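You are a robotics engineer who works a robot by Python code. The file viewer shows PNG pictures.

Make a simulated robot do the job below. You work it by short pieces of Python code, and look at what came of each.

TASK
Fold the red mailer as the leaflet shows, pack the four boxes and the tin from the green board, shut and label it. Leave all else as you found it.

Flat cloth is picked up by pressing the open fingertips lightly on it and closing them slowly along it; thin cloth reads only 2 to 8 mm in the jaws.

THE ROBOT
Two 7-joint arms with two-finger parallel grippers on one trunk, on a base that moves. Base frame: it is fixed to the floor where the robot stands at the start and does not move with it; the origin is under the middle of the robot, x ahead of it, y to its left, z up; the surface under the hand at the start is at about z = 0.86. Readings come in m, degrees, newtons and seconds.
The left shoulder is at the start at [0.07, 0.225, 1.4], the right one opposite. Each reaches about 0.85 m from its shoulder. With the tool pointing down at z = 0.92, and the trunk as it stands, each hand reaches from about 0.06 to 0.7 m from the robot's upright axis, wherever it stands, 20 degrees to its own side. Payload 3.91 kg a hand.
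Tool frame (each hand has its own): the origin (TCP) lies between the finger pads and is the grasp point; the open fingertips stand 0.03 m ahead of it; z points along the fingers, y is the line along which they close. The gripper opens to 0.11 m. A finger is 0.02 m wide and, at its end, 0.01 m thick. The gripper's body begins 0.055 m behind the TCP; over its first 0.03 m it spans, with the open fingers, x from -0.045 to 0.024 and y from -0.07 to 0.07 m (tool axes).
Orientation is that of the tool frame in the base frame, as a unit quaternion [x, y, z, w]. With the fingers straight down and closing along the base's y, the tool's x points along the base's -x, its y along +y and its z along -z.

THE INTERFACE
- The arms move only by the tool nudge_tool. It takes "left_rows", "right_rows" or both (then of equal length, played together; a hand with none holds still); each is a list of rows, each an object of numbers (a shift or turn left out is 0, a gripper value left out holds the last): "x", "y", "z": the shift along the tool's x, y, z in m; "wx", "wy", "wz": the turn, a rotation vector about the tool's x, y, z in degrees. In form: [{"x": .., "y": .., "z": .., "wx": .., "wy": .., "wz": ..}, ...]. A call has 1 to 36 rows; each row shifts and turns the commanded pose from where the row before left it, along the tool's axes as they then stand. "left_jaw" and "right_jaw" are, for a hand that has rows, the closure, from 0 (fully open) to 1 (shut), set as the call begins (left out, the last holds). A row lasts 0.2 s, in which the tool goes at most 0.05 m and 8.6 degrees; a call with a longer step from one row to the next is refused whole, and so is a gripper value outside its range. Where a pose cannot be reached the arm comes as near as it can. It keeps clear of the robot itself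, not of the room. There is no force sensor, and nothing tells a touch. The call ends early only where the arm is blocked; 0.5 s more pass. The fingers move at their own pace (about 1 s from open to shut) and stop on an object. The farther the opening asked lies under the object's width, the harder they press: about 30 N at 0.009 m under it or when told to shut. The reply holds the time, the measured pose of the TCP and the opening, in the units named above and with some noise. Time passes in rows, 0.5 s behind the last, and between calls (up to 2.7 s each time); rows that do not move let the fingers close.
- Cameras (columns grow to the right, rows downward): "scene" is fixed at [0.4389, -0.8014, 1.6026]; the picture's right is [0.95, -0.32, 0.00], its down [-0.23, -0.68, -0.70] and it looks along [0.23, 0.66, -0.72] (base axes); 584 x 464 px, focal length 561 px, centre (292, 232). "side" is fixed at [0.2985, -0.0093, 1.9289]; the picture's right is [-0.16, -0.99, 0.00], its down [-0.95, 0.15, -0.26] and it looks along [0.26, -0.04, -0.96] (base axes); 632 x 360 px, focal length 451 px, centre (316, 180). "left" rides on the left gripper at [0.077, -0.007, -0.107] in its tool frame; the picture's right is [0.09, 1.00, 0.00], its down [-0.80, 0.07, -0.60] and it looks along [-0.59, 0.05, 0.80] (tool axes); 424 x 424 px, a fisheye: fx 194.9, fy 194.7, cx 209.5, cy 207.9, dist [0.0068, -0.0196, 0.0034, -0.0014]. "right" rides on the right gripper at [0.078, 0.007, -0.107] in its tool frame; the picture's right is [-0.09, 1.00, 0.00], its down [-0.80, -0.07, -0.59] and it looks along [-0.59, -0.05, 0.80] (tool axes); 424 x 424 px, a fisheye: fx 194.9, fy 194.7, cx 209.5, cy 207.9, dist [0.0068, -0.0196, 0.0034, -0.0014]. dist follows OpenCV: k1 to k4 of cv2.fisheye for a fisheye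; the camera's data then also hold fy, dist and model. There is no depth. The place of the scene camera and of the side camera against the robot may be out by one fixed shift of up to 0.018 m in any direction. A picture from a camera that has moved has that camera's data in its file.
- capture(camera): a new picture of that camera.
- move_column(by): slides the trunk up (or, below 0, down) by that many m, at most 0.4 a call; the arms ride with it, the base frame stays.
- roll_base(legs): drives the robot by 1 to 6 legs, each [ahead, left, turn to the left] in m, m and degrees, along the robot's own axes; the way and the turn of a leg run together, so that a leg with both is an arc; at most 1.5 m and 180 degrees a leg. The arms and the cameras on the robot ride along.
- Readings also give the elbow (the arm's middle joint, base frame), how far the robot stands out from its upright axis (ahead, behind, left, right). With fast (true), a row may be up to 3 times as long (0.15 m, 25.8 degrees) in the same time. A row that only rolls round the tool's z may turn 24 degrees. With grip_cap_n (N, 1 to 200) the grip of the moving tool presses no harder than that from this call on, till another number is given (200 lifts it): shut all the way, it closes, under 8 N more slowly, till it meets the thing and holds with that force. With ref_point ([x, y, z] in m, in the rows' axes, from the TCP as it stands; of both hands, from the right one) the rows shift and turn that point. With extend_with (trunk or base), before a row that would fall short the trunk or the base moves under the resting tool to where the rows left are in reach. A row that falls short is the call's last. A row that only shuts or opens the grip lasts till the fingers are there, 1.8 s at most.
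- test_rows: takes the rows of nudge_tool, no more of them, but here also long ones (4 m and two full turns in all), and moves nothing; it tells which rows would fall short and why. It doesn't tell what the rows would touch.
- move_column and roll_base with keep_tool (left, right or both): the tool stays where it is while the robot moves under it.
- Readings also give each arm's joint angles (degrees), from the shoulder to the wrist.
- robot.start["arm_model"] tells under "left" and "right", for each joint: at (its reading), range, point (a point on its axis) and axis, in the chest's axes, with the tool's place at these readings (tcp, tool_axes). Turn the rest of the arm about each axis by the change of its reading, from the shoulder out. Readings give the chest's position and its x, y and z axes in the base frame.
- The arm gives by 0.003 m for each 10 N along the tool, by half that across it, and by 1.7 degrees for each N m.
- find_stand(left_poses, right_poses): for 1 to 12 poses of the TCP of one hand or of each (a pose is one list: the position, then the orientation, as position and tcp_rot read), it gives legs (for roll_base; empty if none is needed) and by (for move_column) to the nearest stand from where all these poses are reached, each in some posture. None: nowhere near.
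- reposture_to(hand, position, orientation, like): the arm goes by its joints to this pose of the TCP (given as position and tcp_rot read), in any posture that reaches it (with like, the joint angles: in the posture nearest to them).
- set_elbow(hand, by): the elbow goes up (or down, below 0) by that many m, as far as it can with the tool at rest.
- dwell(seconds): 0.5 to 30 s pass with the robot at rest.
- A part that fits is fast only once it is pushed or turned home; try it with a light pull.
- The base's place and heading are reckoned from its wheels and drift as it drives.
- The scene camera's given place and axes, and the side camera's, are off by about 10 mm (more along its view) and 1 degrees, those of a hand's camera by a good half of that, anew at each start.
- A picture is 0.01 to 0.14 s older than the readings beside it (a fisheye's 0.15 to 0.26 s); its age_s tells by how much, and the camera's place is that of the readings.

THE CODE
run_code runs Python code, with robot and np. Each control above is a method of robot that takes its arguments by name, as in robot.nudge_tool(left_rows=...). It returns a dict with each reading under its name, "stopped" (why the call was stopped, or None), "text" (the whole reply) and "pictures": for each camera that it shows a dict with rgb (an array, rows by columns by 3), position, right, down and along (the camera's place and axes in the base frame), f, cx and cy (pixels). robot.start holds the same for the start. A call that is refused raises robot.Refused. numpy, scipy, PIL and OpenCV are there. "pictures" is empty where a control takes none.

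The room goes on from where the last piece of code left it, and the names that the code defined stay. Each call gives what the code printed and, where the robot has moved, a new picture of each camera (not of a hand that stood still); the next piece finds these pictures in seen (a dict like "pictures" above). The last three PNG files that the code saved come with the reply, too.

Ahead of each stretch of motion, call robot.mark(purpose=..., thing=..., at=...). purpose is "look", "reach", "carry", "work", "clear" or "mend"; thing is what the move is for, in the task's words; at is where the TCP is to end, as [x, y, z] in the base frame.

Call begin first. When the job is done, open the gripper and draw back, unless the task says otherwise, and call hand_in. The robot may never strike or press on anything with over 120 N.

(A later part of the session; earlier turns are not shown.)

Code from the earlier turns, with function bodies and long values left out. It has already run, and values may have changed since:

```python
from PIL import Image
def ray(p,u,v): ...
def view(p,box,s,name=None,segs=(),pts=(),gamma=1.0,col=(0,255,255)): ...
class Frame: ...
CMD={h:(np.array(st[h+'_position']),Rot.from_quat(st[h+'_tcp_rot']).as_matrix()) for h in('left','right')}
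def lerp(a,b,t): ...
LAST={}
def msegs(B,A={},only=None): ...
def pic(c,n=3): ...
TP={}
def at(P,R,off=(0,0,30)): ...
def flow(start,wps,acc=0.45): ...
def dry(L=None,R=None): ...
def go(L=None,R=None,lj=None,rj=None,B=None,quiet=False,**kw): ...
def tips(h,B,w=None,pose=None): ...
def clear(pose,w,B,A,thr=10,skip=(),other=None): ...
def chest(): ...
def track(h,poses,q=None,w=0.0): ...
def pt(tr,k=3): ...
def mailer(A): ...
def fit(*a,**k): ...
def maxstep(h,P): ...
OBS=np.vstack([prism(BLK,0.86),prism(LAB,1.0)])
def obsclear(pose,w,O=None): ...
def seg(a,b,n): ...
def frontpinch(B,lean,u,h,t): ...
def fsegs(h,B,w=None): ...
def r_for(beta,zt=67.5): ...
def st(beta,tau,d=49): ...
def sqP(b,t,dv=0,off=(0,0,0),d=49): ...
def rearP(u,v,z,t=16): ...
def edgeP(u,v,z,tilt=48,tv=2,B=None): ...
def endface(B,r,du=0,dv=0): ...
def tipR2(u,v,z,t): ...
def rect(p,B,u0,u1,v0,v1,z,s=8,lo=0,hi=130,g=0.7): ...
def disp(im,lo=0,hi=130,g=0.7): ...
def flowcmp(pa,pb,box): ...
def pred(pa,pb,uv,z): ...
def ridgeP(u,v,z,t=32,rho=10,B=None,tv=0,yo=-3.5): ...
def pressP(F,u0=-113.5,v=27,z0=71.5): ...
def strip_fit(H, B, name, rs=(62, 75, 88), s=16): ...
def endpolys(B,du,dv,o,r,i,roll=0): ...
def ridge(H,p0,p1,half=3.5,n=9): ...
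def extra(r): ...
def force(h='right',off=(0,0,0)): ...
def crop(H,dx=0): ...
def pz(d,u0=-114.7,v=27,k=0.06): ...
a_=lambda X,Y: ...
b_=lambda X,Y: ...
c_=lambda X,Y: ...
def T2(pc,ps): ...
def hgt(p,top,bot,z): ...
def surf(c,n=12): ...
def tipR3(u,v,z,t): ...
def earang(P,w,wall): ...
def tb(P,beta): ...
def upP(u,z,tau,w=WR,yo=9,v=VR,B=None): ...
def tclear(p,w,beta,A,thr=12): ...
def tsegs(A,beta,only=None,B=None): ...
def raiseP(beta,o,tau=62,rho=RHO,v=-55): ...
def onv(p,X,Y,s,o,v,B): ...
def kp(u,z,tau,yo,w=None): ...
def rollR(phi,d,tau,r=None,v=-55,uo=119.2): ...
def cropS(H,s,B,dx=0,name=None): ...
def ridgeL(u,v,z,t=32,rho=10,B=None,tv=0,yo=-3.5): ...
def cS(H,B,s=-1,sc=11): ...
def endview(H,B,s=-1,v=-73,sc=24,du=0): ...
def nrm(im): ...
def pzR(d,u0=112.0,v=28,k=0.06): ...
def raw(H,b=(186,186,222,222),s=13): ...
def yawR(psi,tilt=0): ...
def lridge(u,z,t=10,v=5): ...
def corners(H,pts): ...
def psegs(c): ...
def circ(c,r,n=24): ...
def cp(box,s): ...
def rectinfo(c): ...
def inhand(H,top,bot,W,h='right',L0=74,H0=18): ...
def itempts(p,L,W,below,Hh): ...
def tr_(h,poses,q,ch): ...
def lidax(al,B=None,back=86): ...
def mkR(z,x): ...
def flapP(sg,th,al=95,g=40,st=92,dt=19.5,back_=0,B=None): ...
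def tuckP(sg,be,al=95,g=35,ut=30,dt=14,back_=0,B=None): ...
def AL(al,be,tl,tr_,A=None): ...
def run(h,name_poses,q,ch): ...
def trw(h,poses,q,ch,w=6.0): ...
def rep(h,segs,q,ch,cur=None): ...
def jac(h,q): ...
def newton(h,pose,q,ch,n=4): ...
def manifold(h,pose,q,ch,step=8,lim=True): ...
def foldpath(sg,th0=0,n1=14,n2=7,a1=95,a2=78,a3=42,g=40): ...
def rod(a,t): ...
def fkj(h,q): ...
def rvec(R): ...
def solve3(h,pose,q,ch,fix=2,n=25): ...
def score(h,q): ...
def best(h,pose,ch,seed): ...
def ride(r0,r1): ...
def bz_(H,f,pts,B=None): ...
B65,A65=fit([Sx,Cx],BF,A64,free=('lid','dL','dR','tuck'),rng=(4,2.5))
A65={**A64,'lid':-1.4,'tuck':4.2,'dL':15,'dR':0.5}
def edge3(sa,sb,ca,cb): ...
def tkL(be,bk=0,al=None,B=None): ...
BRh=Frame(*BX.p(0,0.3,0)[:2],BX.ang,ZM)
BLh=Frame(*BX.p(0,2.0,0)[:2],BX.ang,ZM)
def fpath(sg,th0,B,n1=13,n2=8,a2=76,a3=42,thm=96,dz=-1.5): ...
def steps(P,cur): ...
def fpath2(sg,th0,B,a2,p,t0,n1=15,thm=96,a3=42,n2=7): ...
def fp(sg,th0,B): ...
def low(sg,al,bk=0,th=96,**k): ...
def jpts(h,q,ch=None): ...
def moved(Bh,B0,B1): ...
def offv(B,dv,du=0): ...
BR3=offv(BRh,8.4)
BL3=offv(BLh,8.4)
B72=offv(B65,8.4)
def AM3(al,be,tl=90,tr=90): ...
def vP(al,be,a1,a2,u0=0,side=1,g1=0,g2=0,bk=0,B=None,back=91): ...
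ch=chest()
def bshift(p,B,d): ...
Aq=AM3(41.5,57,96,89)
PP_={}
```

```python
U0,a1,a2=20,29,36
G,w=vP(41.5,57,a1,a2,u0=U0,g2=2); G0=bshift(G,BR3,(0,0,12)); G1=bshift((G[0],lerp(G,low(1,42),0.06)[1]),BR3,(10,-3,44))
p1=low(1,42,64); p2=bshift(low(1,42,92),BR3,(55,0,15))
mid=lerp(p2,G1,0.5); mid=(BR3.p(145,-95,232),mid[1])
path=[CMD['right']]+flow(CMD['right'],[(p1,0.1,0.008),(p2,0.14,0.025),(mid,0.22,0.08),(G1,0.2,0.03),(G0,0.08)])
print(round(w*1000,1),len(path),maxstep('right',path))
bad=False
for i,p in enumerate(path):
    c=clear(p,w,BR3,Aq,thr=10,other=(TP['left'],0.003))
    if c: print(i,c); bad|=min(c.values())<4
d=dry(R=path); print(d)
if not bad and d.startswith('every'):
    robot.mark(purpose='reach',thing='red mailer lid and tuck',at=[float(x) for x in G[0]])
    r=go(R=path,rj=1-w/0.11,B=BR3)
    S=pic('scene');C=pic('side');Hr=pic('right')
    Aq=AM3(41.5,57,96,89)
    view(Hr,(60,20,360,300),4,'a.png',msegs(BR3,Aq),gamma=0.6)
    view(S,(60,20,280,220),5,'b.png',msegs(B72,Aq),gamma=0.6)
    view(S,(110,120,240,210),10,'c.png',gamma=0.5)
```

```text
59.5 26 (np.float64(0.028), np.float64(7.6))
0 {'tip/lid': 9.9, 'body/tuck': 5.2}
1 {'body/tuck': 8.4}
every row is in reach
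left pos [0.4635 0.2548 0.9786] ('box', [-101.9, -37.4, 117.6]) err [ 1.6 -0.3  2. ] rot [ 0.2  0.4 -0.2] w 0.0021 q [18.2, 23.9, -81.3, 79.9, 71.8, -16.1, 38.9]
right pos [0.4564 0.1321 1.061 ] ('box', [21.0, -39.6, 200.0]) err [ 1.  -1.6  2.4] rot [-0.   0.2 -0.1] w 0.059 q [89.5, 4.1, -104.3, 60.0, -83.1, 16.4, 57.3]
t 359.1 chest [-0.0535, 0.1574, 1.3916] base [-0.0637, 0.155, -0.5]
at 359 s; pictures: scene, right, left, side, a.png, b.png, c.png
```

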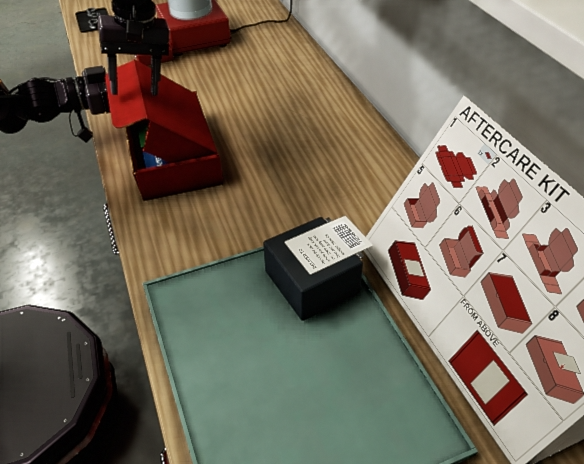

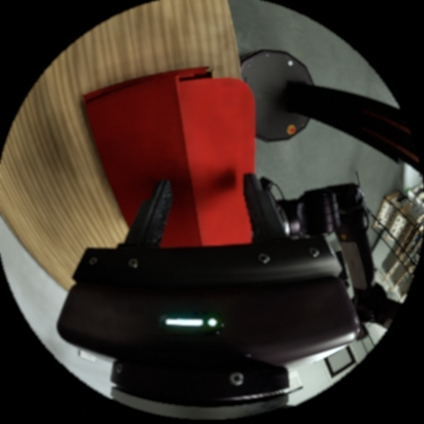

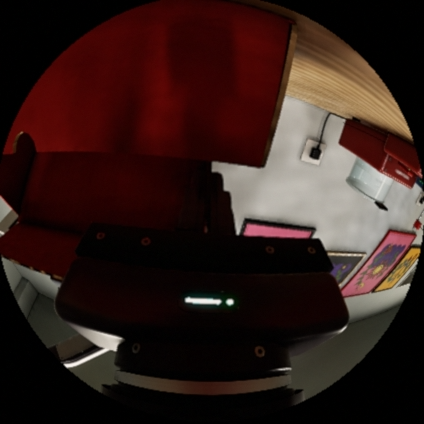

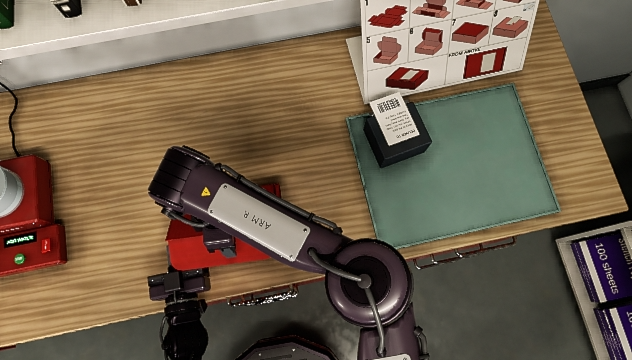

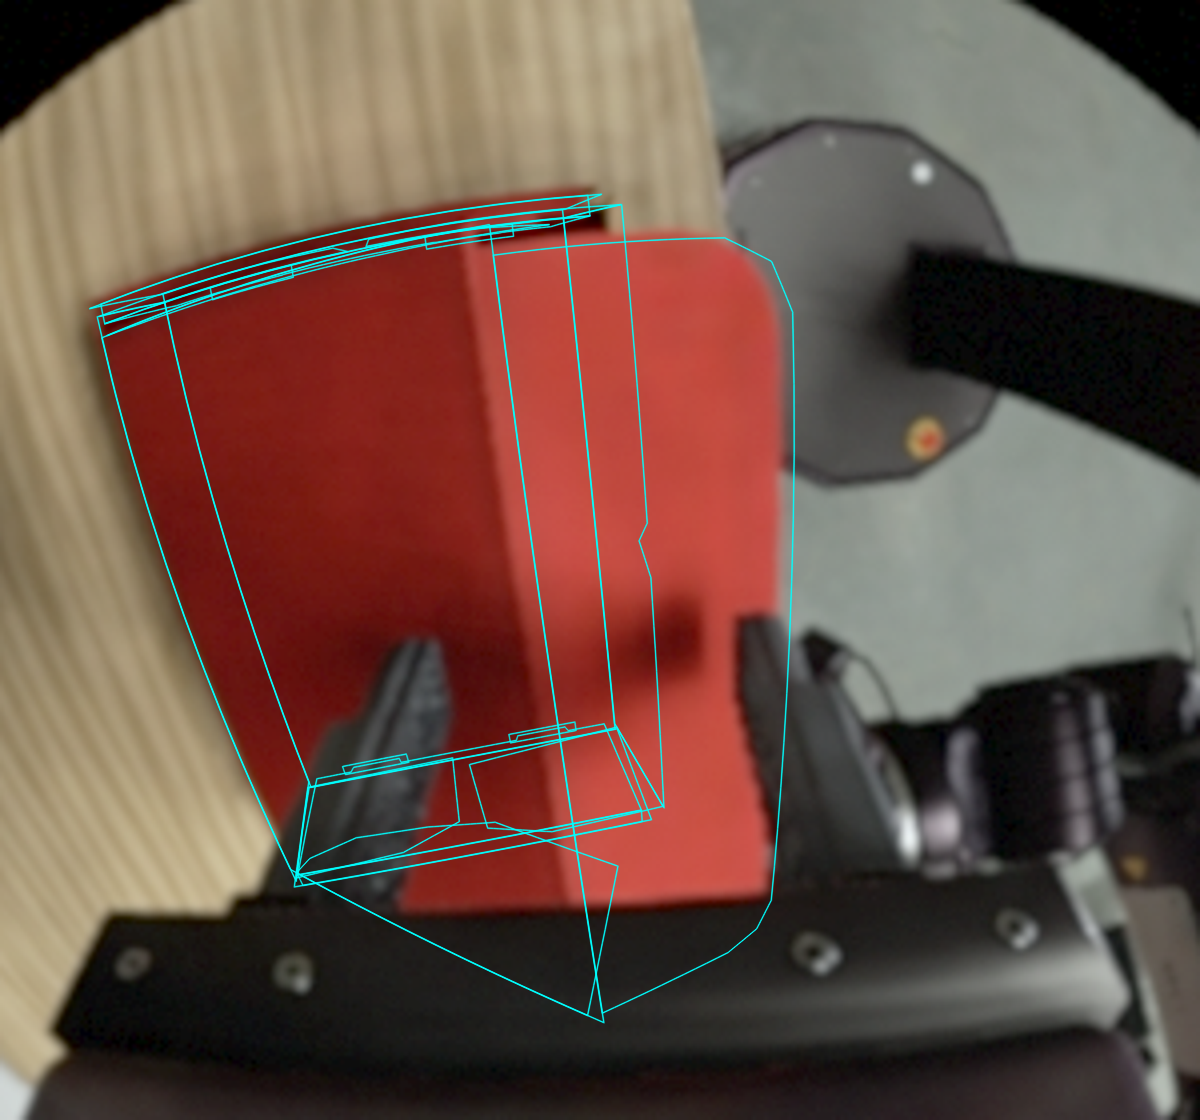

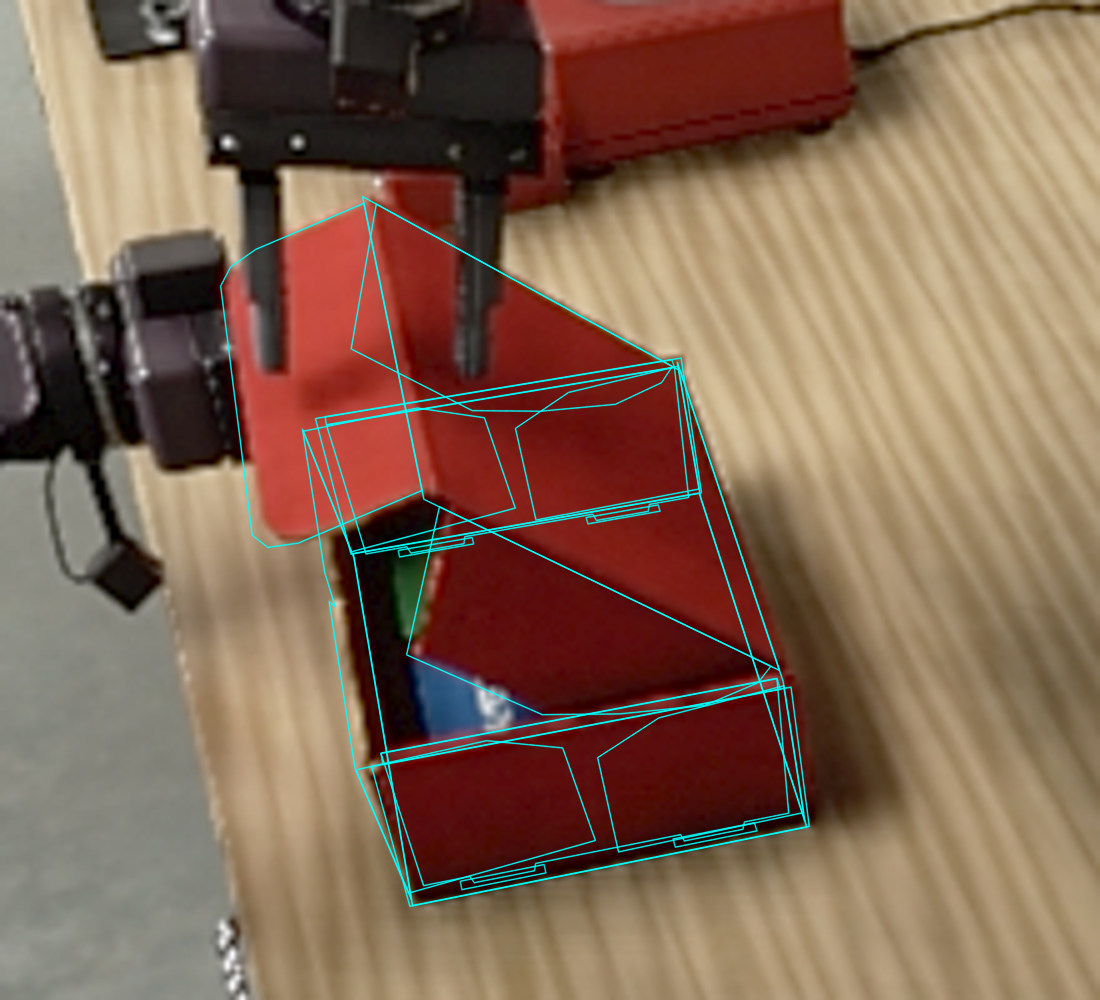

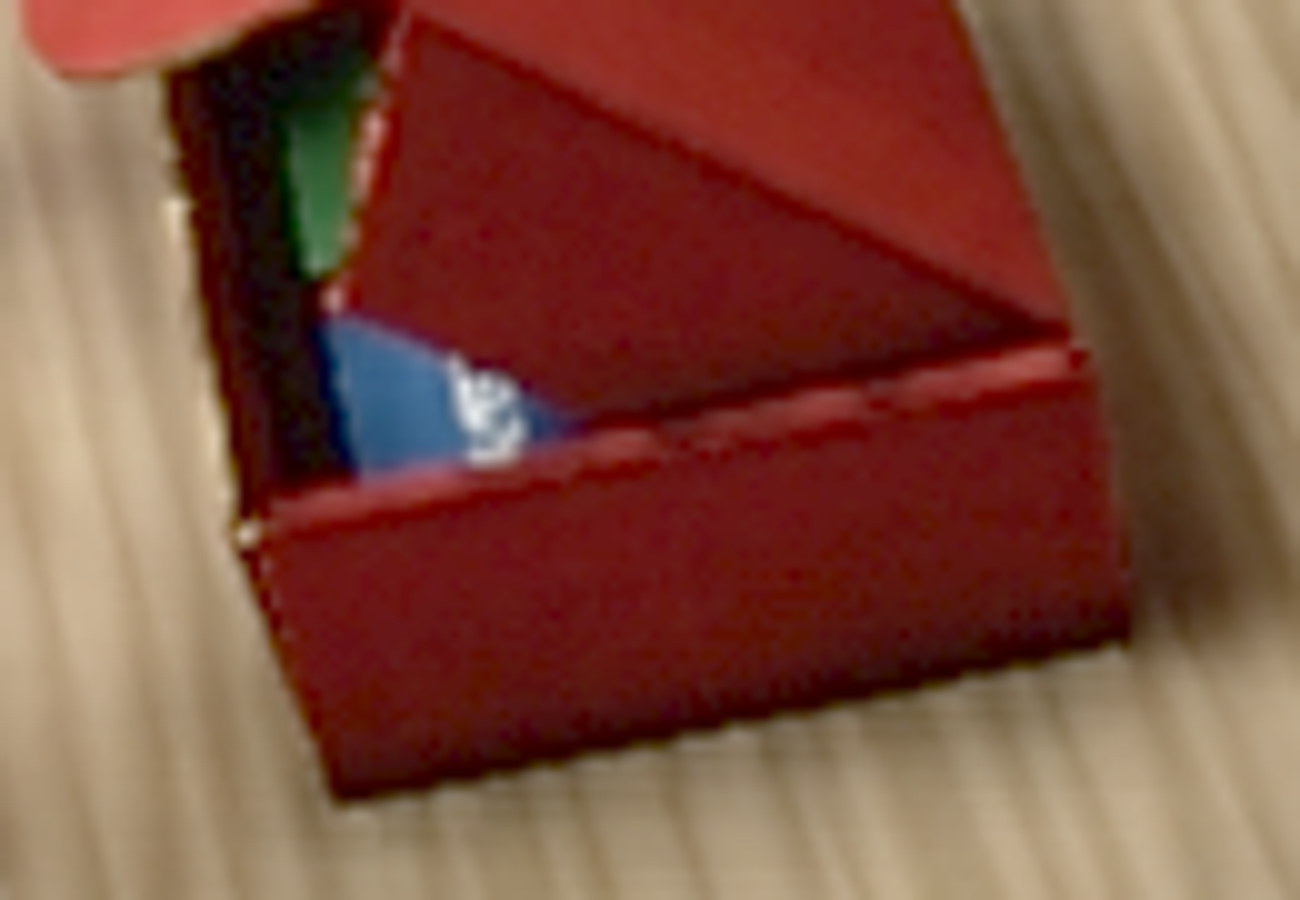

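```python
def onu(H,px,B,u):
    ob=B.inv(np.array(H['position'])); db=ray(H,*px)@B.M; return np.round(ob+db*(u-ob[0])/db[0],1)
Aq=AM3(42.5,57,96,89); Aq['back']=91
Bs,As=fit([S],offv(B72,2),Aq,free=('lid','tuck','back'),rng=(2.5,2))
Bh,Ah=fit([Hr],offv(BR3,2),Aq,free=('lid','tuck','back'),rng=(4,2.5,2))
print(B72.inv(Bs.o),BR3.inv(Bh.o))
tp=[BR3.p(*t) for t in tips('right',BR3)]
print(np.round(tips('right',BR3),1))
view(S,(90,50,180,130),14,'b.png',msegs(Bs,As,only=('lid','tuck')),pts=[t+(B72.o-BR3.o) for t in tp],gamma=0.7)
view(Hr,(60,20,360,300),4,'a.png',msegs(Bh,Ah,only=('lid','tuck','front','rR')),pts=tp,gamma=0.6)
for B_,A_ in((Bs,As),(Bh,Ah)):
    M=mailer(A_); print(np.round(M['lid'][[1,2]],1).tolist(),np.round(M['tuck'][4],1))
```

```text
fit [499.21 152.68  -1.96] {'lid': np.float64(45.9), 'tuck': np.float64(58.0), 'back': np.float64(92.2)} n [292] med 0.49
fit [454.32 144.53  -1.96] {'lid': np.float64(95.5), 'tuck': np.float64(18.5), 'back': np.float64(43.0)} n [188] med 0.49
[2.01636355 3.40397425 0.        ] [  8.6345819  -42.13279996   0.        ]
[[ 10.9  -7.8 162.9]
 [ 30.9  -7.9 162.9]
 [ 10.9 -16.7 164.7]
 [ 30.9 -16.7 164.7]
 [ 10.9 -74.5 176.5]
 [ 30.9 -74.5 176.4]
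 [ 10.9 -83.3 178.3]
 [ 30.9 -83.3 178.2]]
[[107.5, 73.4, 68.9], [107.5, -38.3, 169.1]] [ 86.  -97.8 151.9]
[[107.5, 126.4, 47.1], [107.5, 14.0, 146.3]] [ 86.  -43.1 170.5]
at 359 s; pictures: b.png, a.png
```

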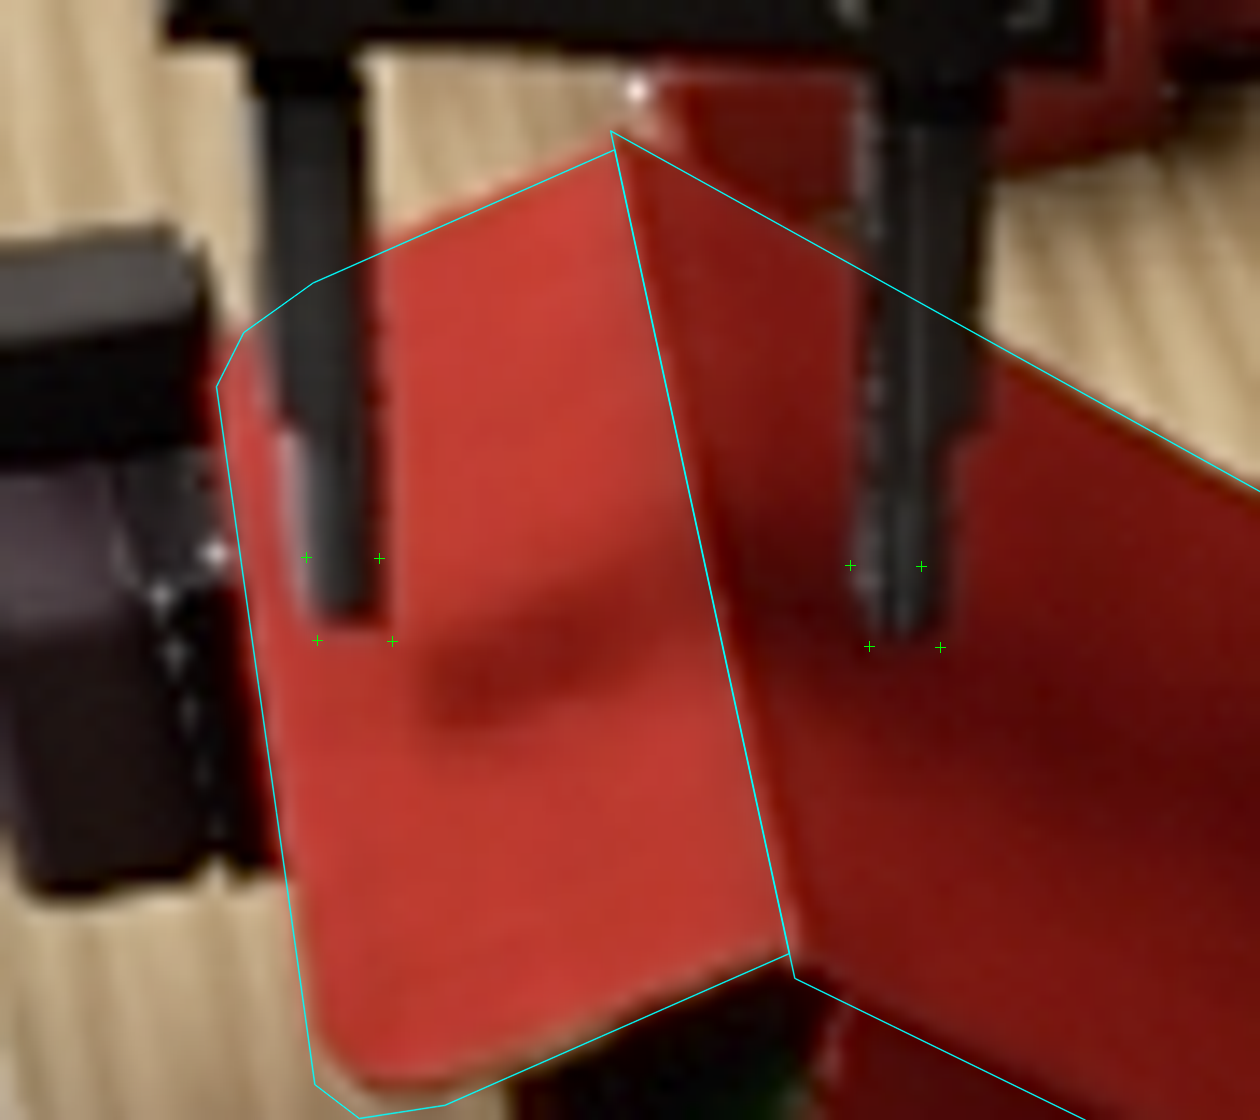

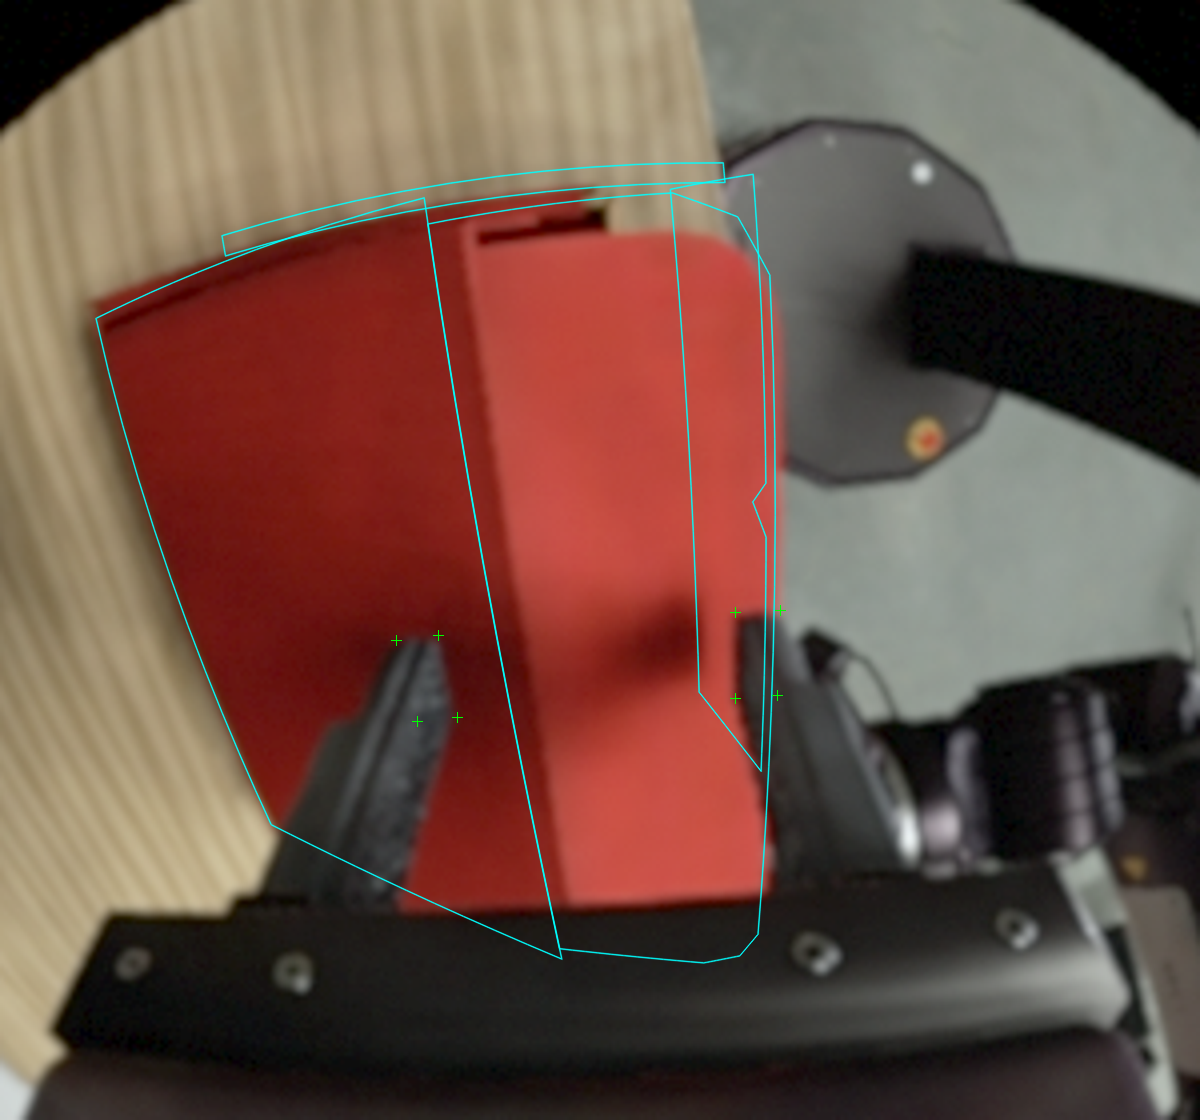

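```python
def offz(B,dz): return Frame(B.o[0],B.o[1],B.ang,B.o[2]+dz/1000)
BR4=offz(offv(BR3,3.2),-2.4)
G,w=vP(41.9,58,a1,a2,u0=U0,g1=-0.7,g2=2,B=BR4); print(w,np.round((G[0]-CMD['right'][0])@BR3.M*1000,1))
Rp=[lerp(CMD['right'],G,t) for t in(0.35,0.7,0.92,1)]
park=(np.array([0.33,0.48,1.10]),yawR(0,50))
p1=low(-1,42,64); p2=bshift(low(-1,42,84),BL3,(-50,0,15))
Lp=[CMD['left']]+flow(CMD['left'],[(p1,0.1,0.008),(p2,0.14,0.025),(park,0.2)])
Aq=AM3(41.9,58,89,89); bad=False
for i,p in enumerate(Lp):
    c=clear(p,0.03,offv(BL3,2),Aq,thr=10,other=(G,0.059))
    if c: print(i,c); bad|=min(c.values())<3
print(len(Lp),maxstep('left',Lp)); pt(track('left',Lp),3); print([obsclear(p,0.03,OBS) for p in Lp[::4]])
d=dry(L=Lp); d2=dry(R=Rp); print(d,d2)
if not bad and d.startswith('every') and d2.startswith('every'):
    robot.mark(purpose='reach',thing='red mailer lid and tuck',at=[float(x) for x in G[0]])
    r=go(R=Rp,B=BR3)
    S=pic('scene');Hr=pic('right')
    view(S,(90,50,180,130),12,'b.png',gamma=0.7)
    view(Hr,(120,110,300,260),6,'a.png',gamma=0.6)
```

```text
0.05894400062514917 [  0.    3.8 -14.2]
0 {'body/tuck': 5.4, 'fing/dL': 8.3}
1 {'tip/dL': 8.8, 'fing/dL': 8.3}
2 {'tip/dL': 8.3}
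13 (np.float64(0.037), np.float64(6.8))
   [18, 23, -81, 79, 71, -16, 40] 0.0 0.0
   [14, 26, -84, 85, 77, -14, 36] 0.0 0.0
   [12, 41, -86, 102, 78, -17, 34] 0.0 0.0
   [15, 76, -83, 131, 58, -36, 47] 0.0 0.0
   [23, 106, -73, 141, 13, -36, 87] 0.0 0.0
   [23, 106, -73, 141, 13, -36, 87] 0.0 0.0
[(438, 'body'), (479, 'body'), (608, 'body'), (719, 'tip')]
every row is in reach every row is in reach
left pos [0.4632 0.2549 0.9782] ('box', [-102.0, -37.6, 117.2]) err [ 1.5 -0.5  1.6] rot [ 0.2  0.3 -0.2] w 0.0021 q [18.1, 23.6, -81.4, 79.1, 71.8, -15.8, 39.4]
right pos [0.4616 0.1322 1.0477] ('box', [20.7, -34.3, 186.7]) err [ 0.7 -0.1  3.3] rot [ 0.2  0.2 -0.1] w 0.059 q [90.4, 2.0, -110.7, 58.1, -78.5, 21.0, 57.8]
t 360.3 chest [-0.0528, 0.158, 1.3921] base [-0.0637, 0.155, -0.5]
at 360 s; pictures: scene, right, side, b.png, a.png
```

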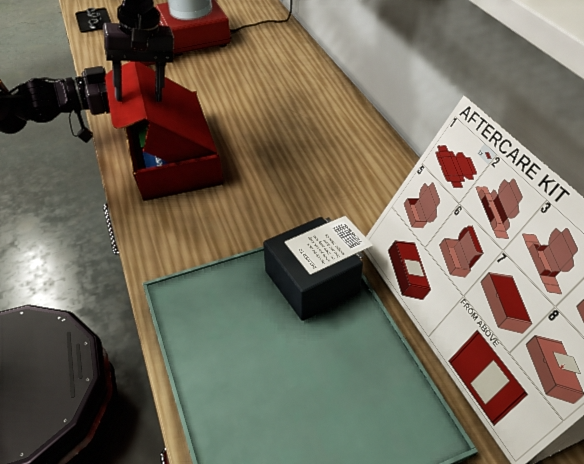

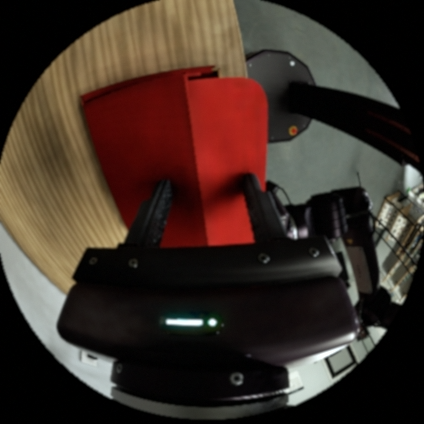

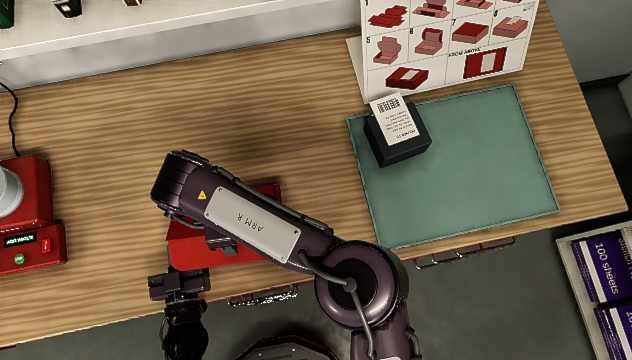

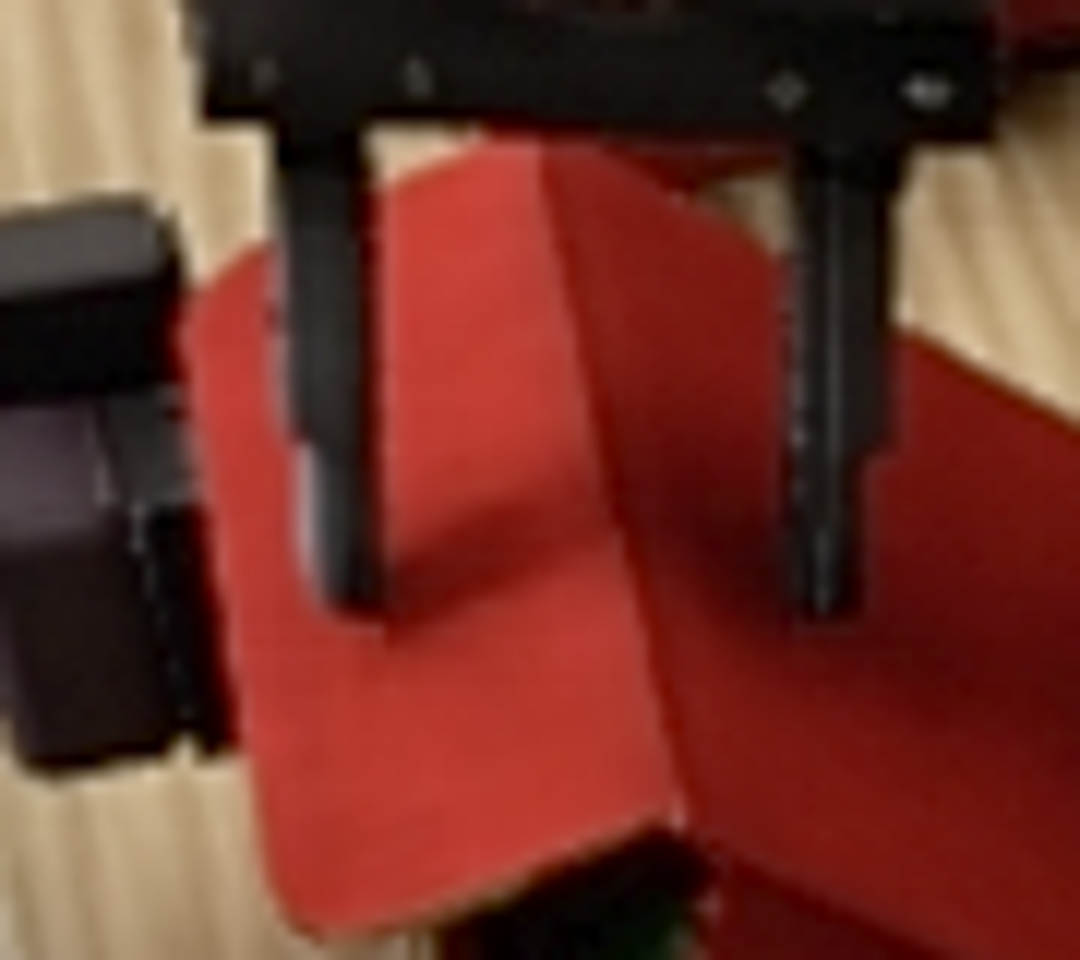

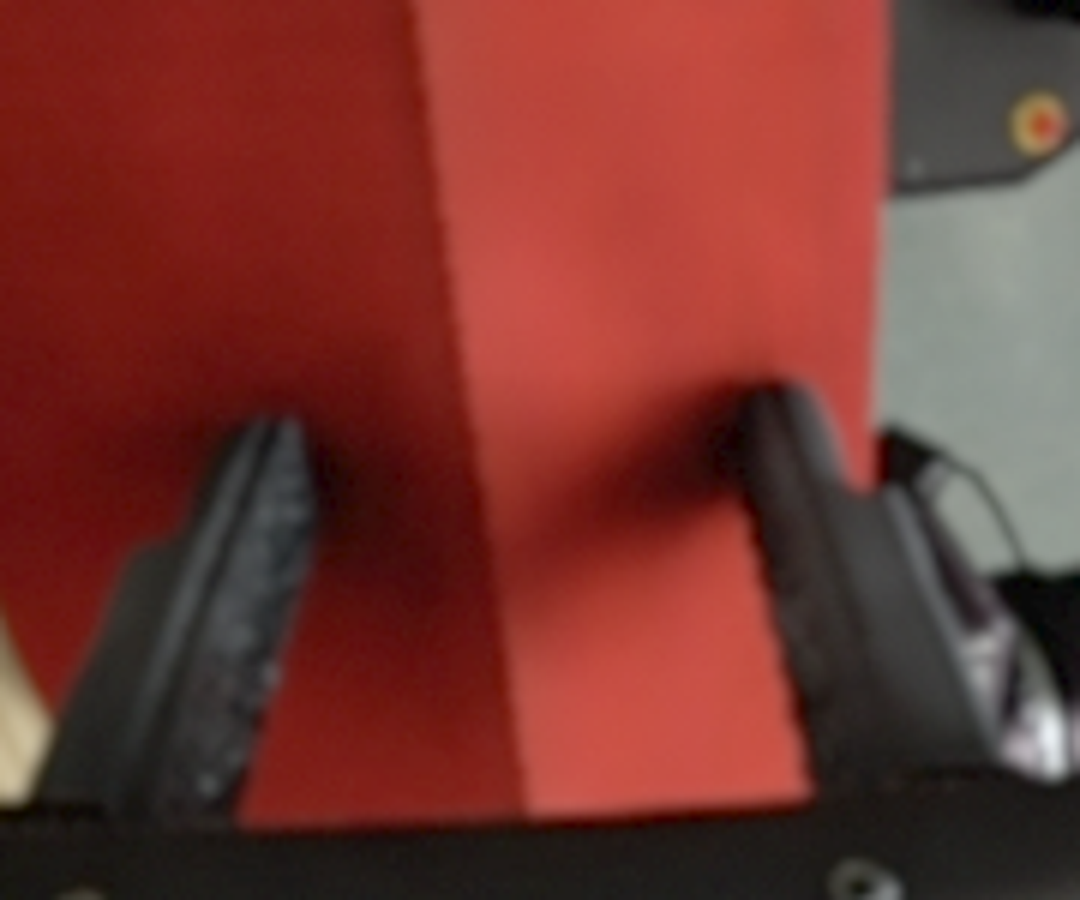

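```python
park=(np.array([0.38,0.50,1.09]),yawR(0,58))
p1=low(-1,42,64); p2=bshift(low(-1,42,80),BL3,(-55,0,12))
Lp=[CMD['left']]+flow(CMD['left'],[(p1,0.1,0.008),(p2,0.14,0.025),(park,0.2)])
bad=False
for i,p in enumerate(Lp):
    c=clear(p,0.03,offv(BL3,2),Aq,thr=10,other=(G,0.059))
    if c: print(i,c); bad|=min(c.values())<3
print(len(Lp),maxstep('left',Lp)); pt(track('left',Lp),3)
d=dry(L=Lp); print(d)
if not bad and d.startswith('every'):
    robot.mark(purpose='clear',thing='red mailer dust flap',at=[float(x) for x in park[0]])
    r=go(L=Lp,lj=1-0.03/0.11,B=BR3)
    S=pic('scene');Hr=pic('right');Hl=pic('left');C=pic('side')
    Bs,As=fit([S],Bs,As,free=('lid','tuck','back'),rng=(3,2.5,2))
    view(S,(60,20,280,220),5,'b.png',msegs(Bs,As),gamma=0.6)
    view(Hr,(60,20,360,300),4,'a.png',gamma=0.6)
    view(Hl,(212,0,424,260),5,'c.png',gamma=0.6)
```

```text
0 {'body/tuck': 5.4, 'fing/dL': 8.3}
1 {'tip/dL': 8.8, 'fing/dL': 8.3}
2 {'tip/dL': 8.3}
13 (np.float64(0.038), np.float64(5.4))
   [18, 23, -81, 79, 71, -16, 40] 0.0 0.0
   [14, 25, -84, 85, 78, -14, 35] 0.0 0.0
   [12, 41, -85, 100, 78, -16, 36] 0.0 0.0
   [17, 73, -82, 124, 57, -32, 50] 0.0 0.0
   [24, 98, -75, 131, 23, -32, 80] 0.0 0.0
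   [24, 98, -75, 131, 23, -32, 80] 0.0 0.0
every row is in reach
left pos [0.38   0.4995 1.0923] ('box', [-343.1, -130.6, 231.3]) err [0.5 0.1 2.3] rot [-0.1 -0.1  0.1] w 0.0301 q [1.1, 101.5, -54.9, 132.9, 27.2, -33.8, 81.8]
right pos [0.4626 0.1334 1.0475] ('box', [19.4, -33.4, 186.5]) err [-0.6  0.8  3.1] rot [ 0.2  0.2 -0.1] w 0.0595 q [91.7, 2.0, -112.5, 59.2, -77.1, 22.8, 58.8]
t 364.5 chest [-0.0532, 0.16, 1.3909] base [-0.0637, 0.155, -0.5]
fit [497.97 152.96  -1.91] {'lid': np.float64(47.0), 'tuck': np.float64(58.4), 'back': np.float64(91.3)} n [312] med 0.43
at 364 s; pictures: scene, left, side, b.png, a.png, c.png
```

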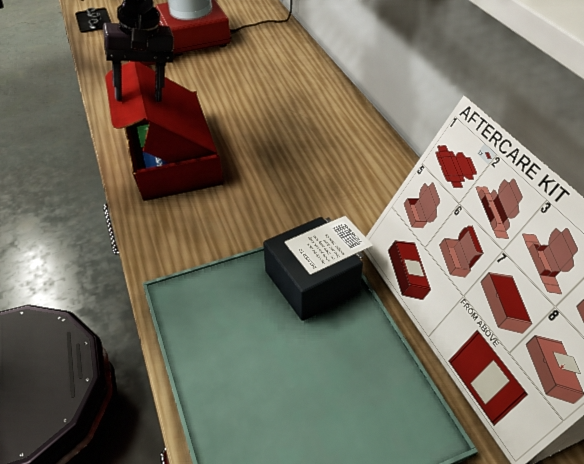

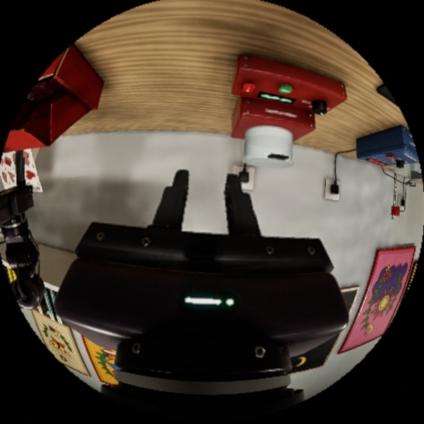

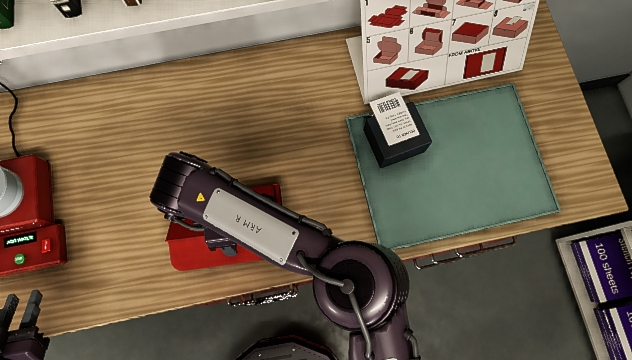

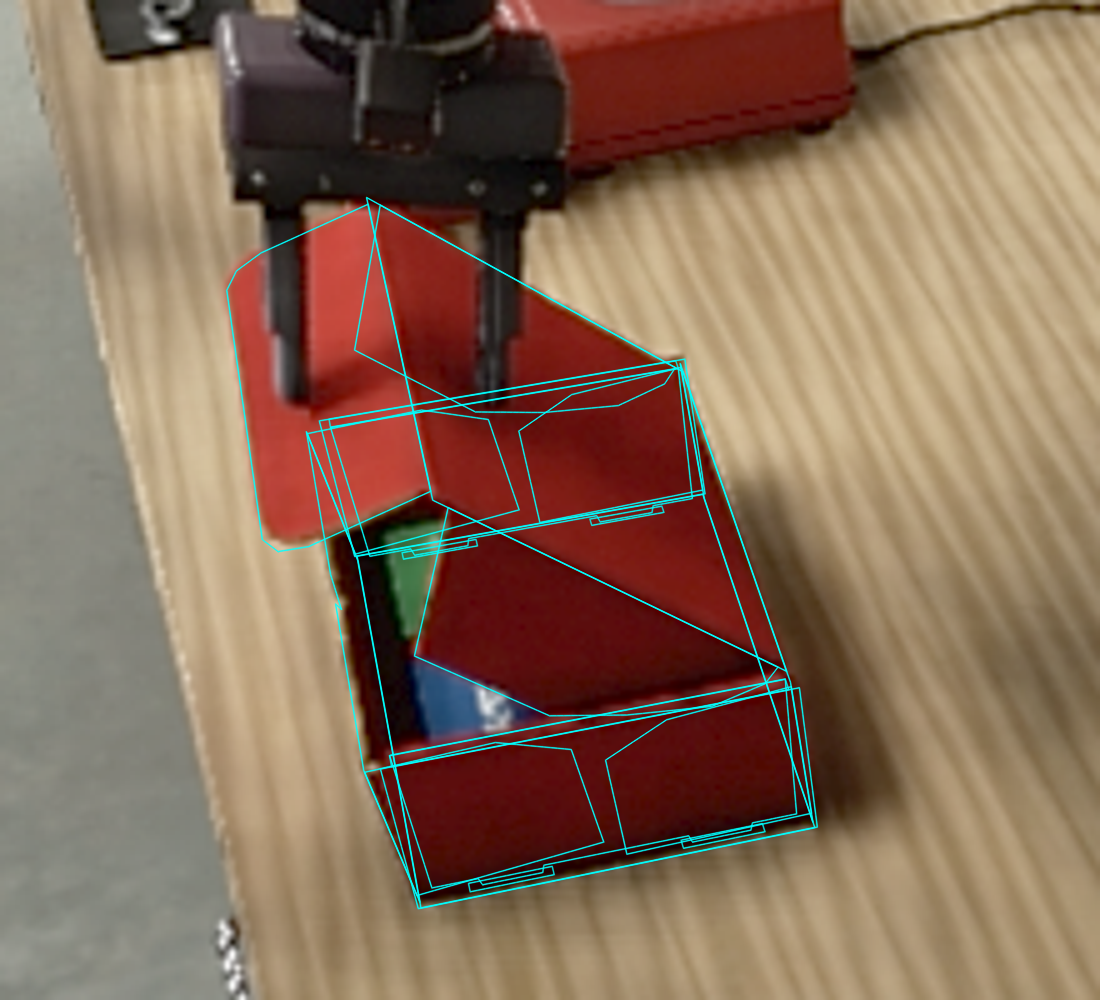

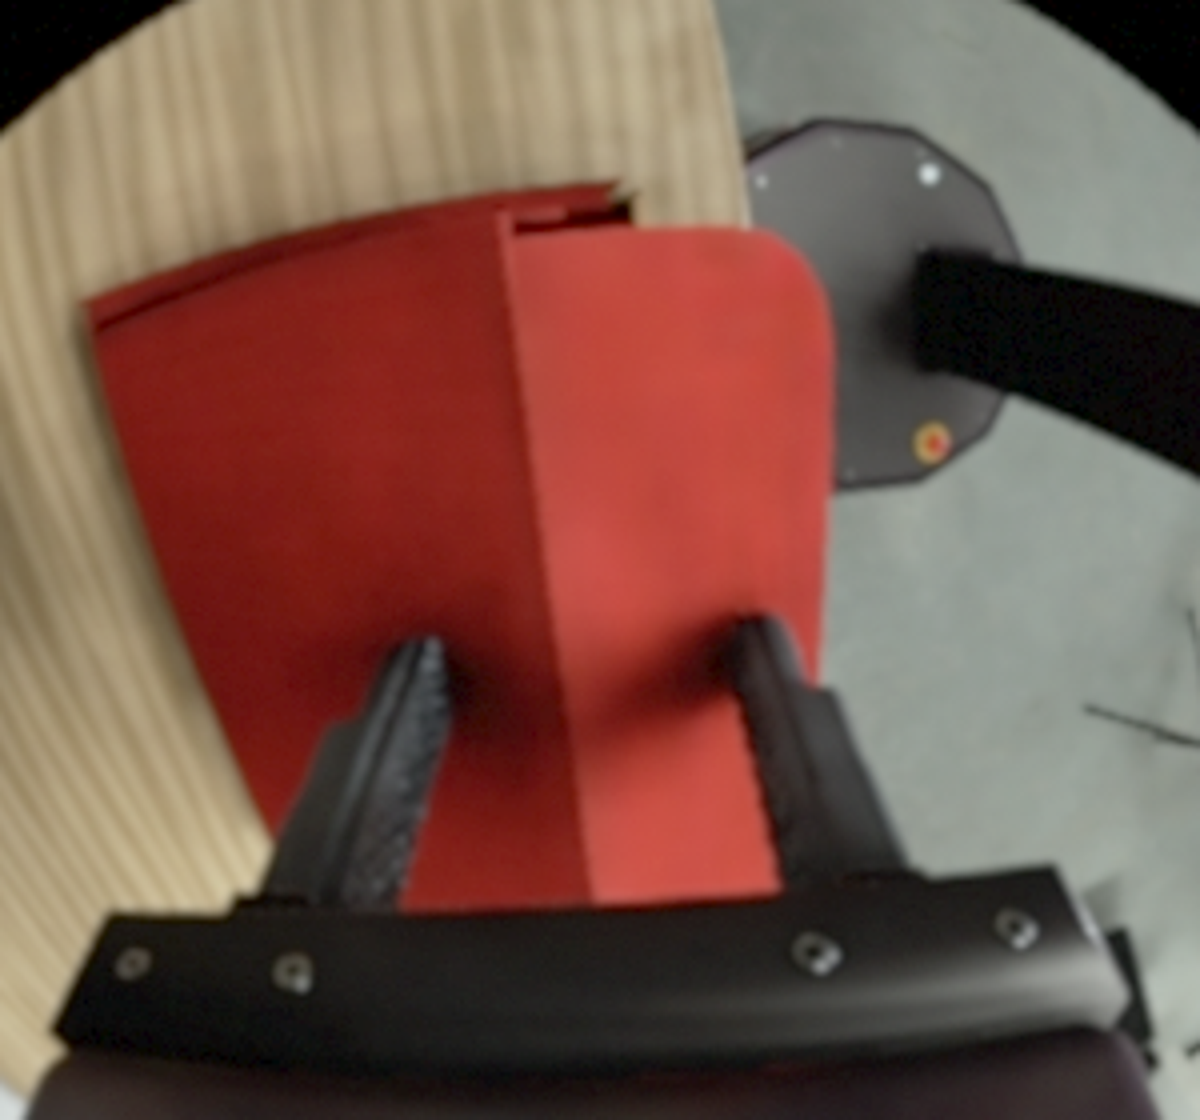

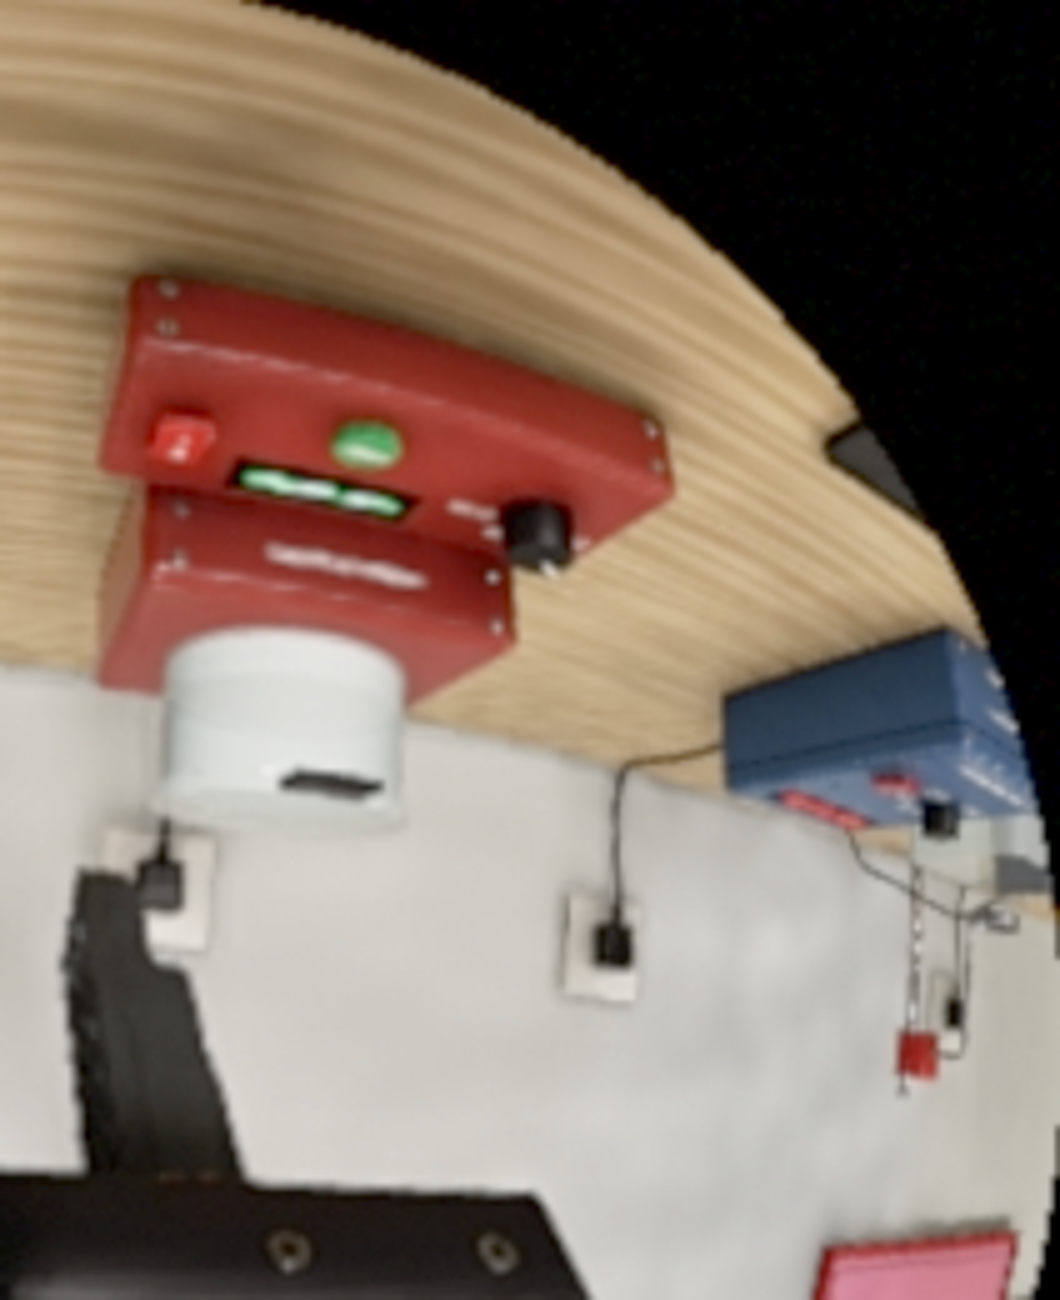

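```python
Aq=AM3(41.7,58.4,89,89)
im1=view(Hl,(0,30,120,165),7,None,gamma=0.5); im2=view(Hl,(0,30,120,165),7,None,msegs(offv(BL3,2),Aq,only=('lid','tuck','dL','rL','oL','front')),gamma=0.5)
Image.fromarray(np.hstack([im1,im2])[::-1,::-1]).save('a.png')
view(C,(150,170,300,280),7,'c.png',gamma=0.6)
print(B72.inv(Bs.o),np.round(tips('right',BR3),1)[[2,4]])
```

```text
[1.79194746 2.15627341 0.        ] [[  9.3 -10.4 151.2]
 [  9.3 -68.6 163.2]]
at 364 s; pictures: a.png, c.png
```

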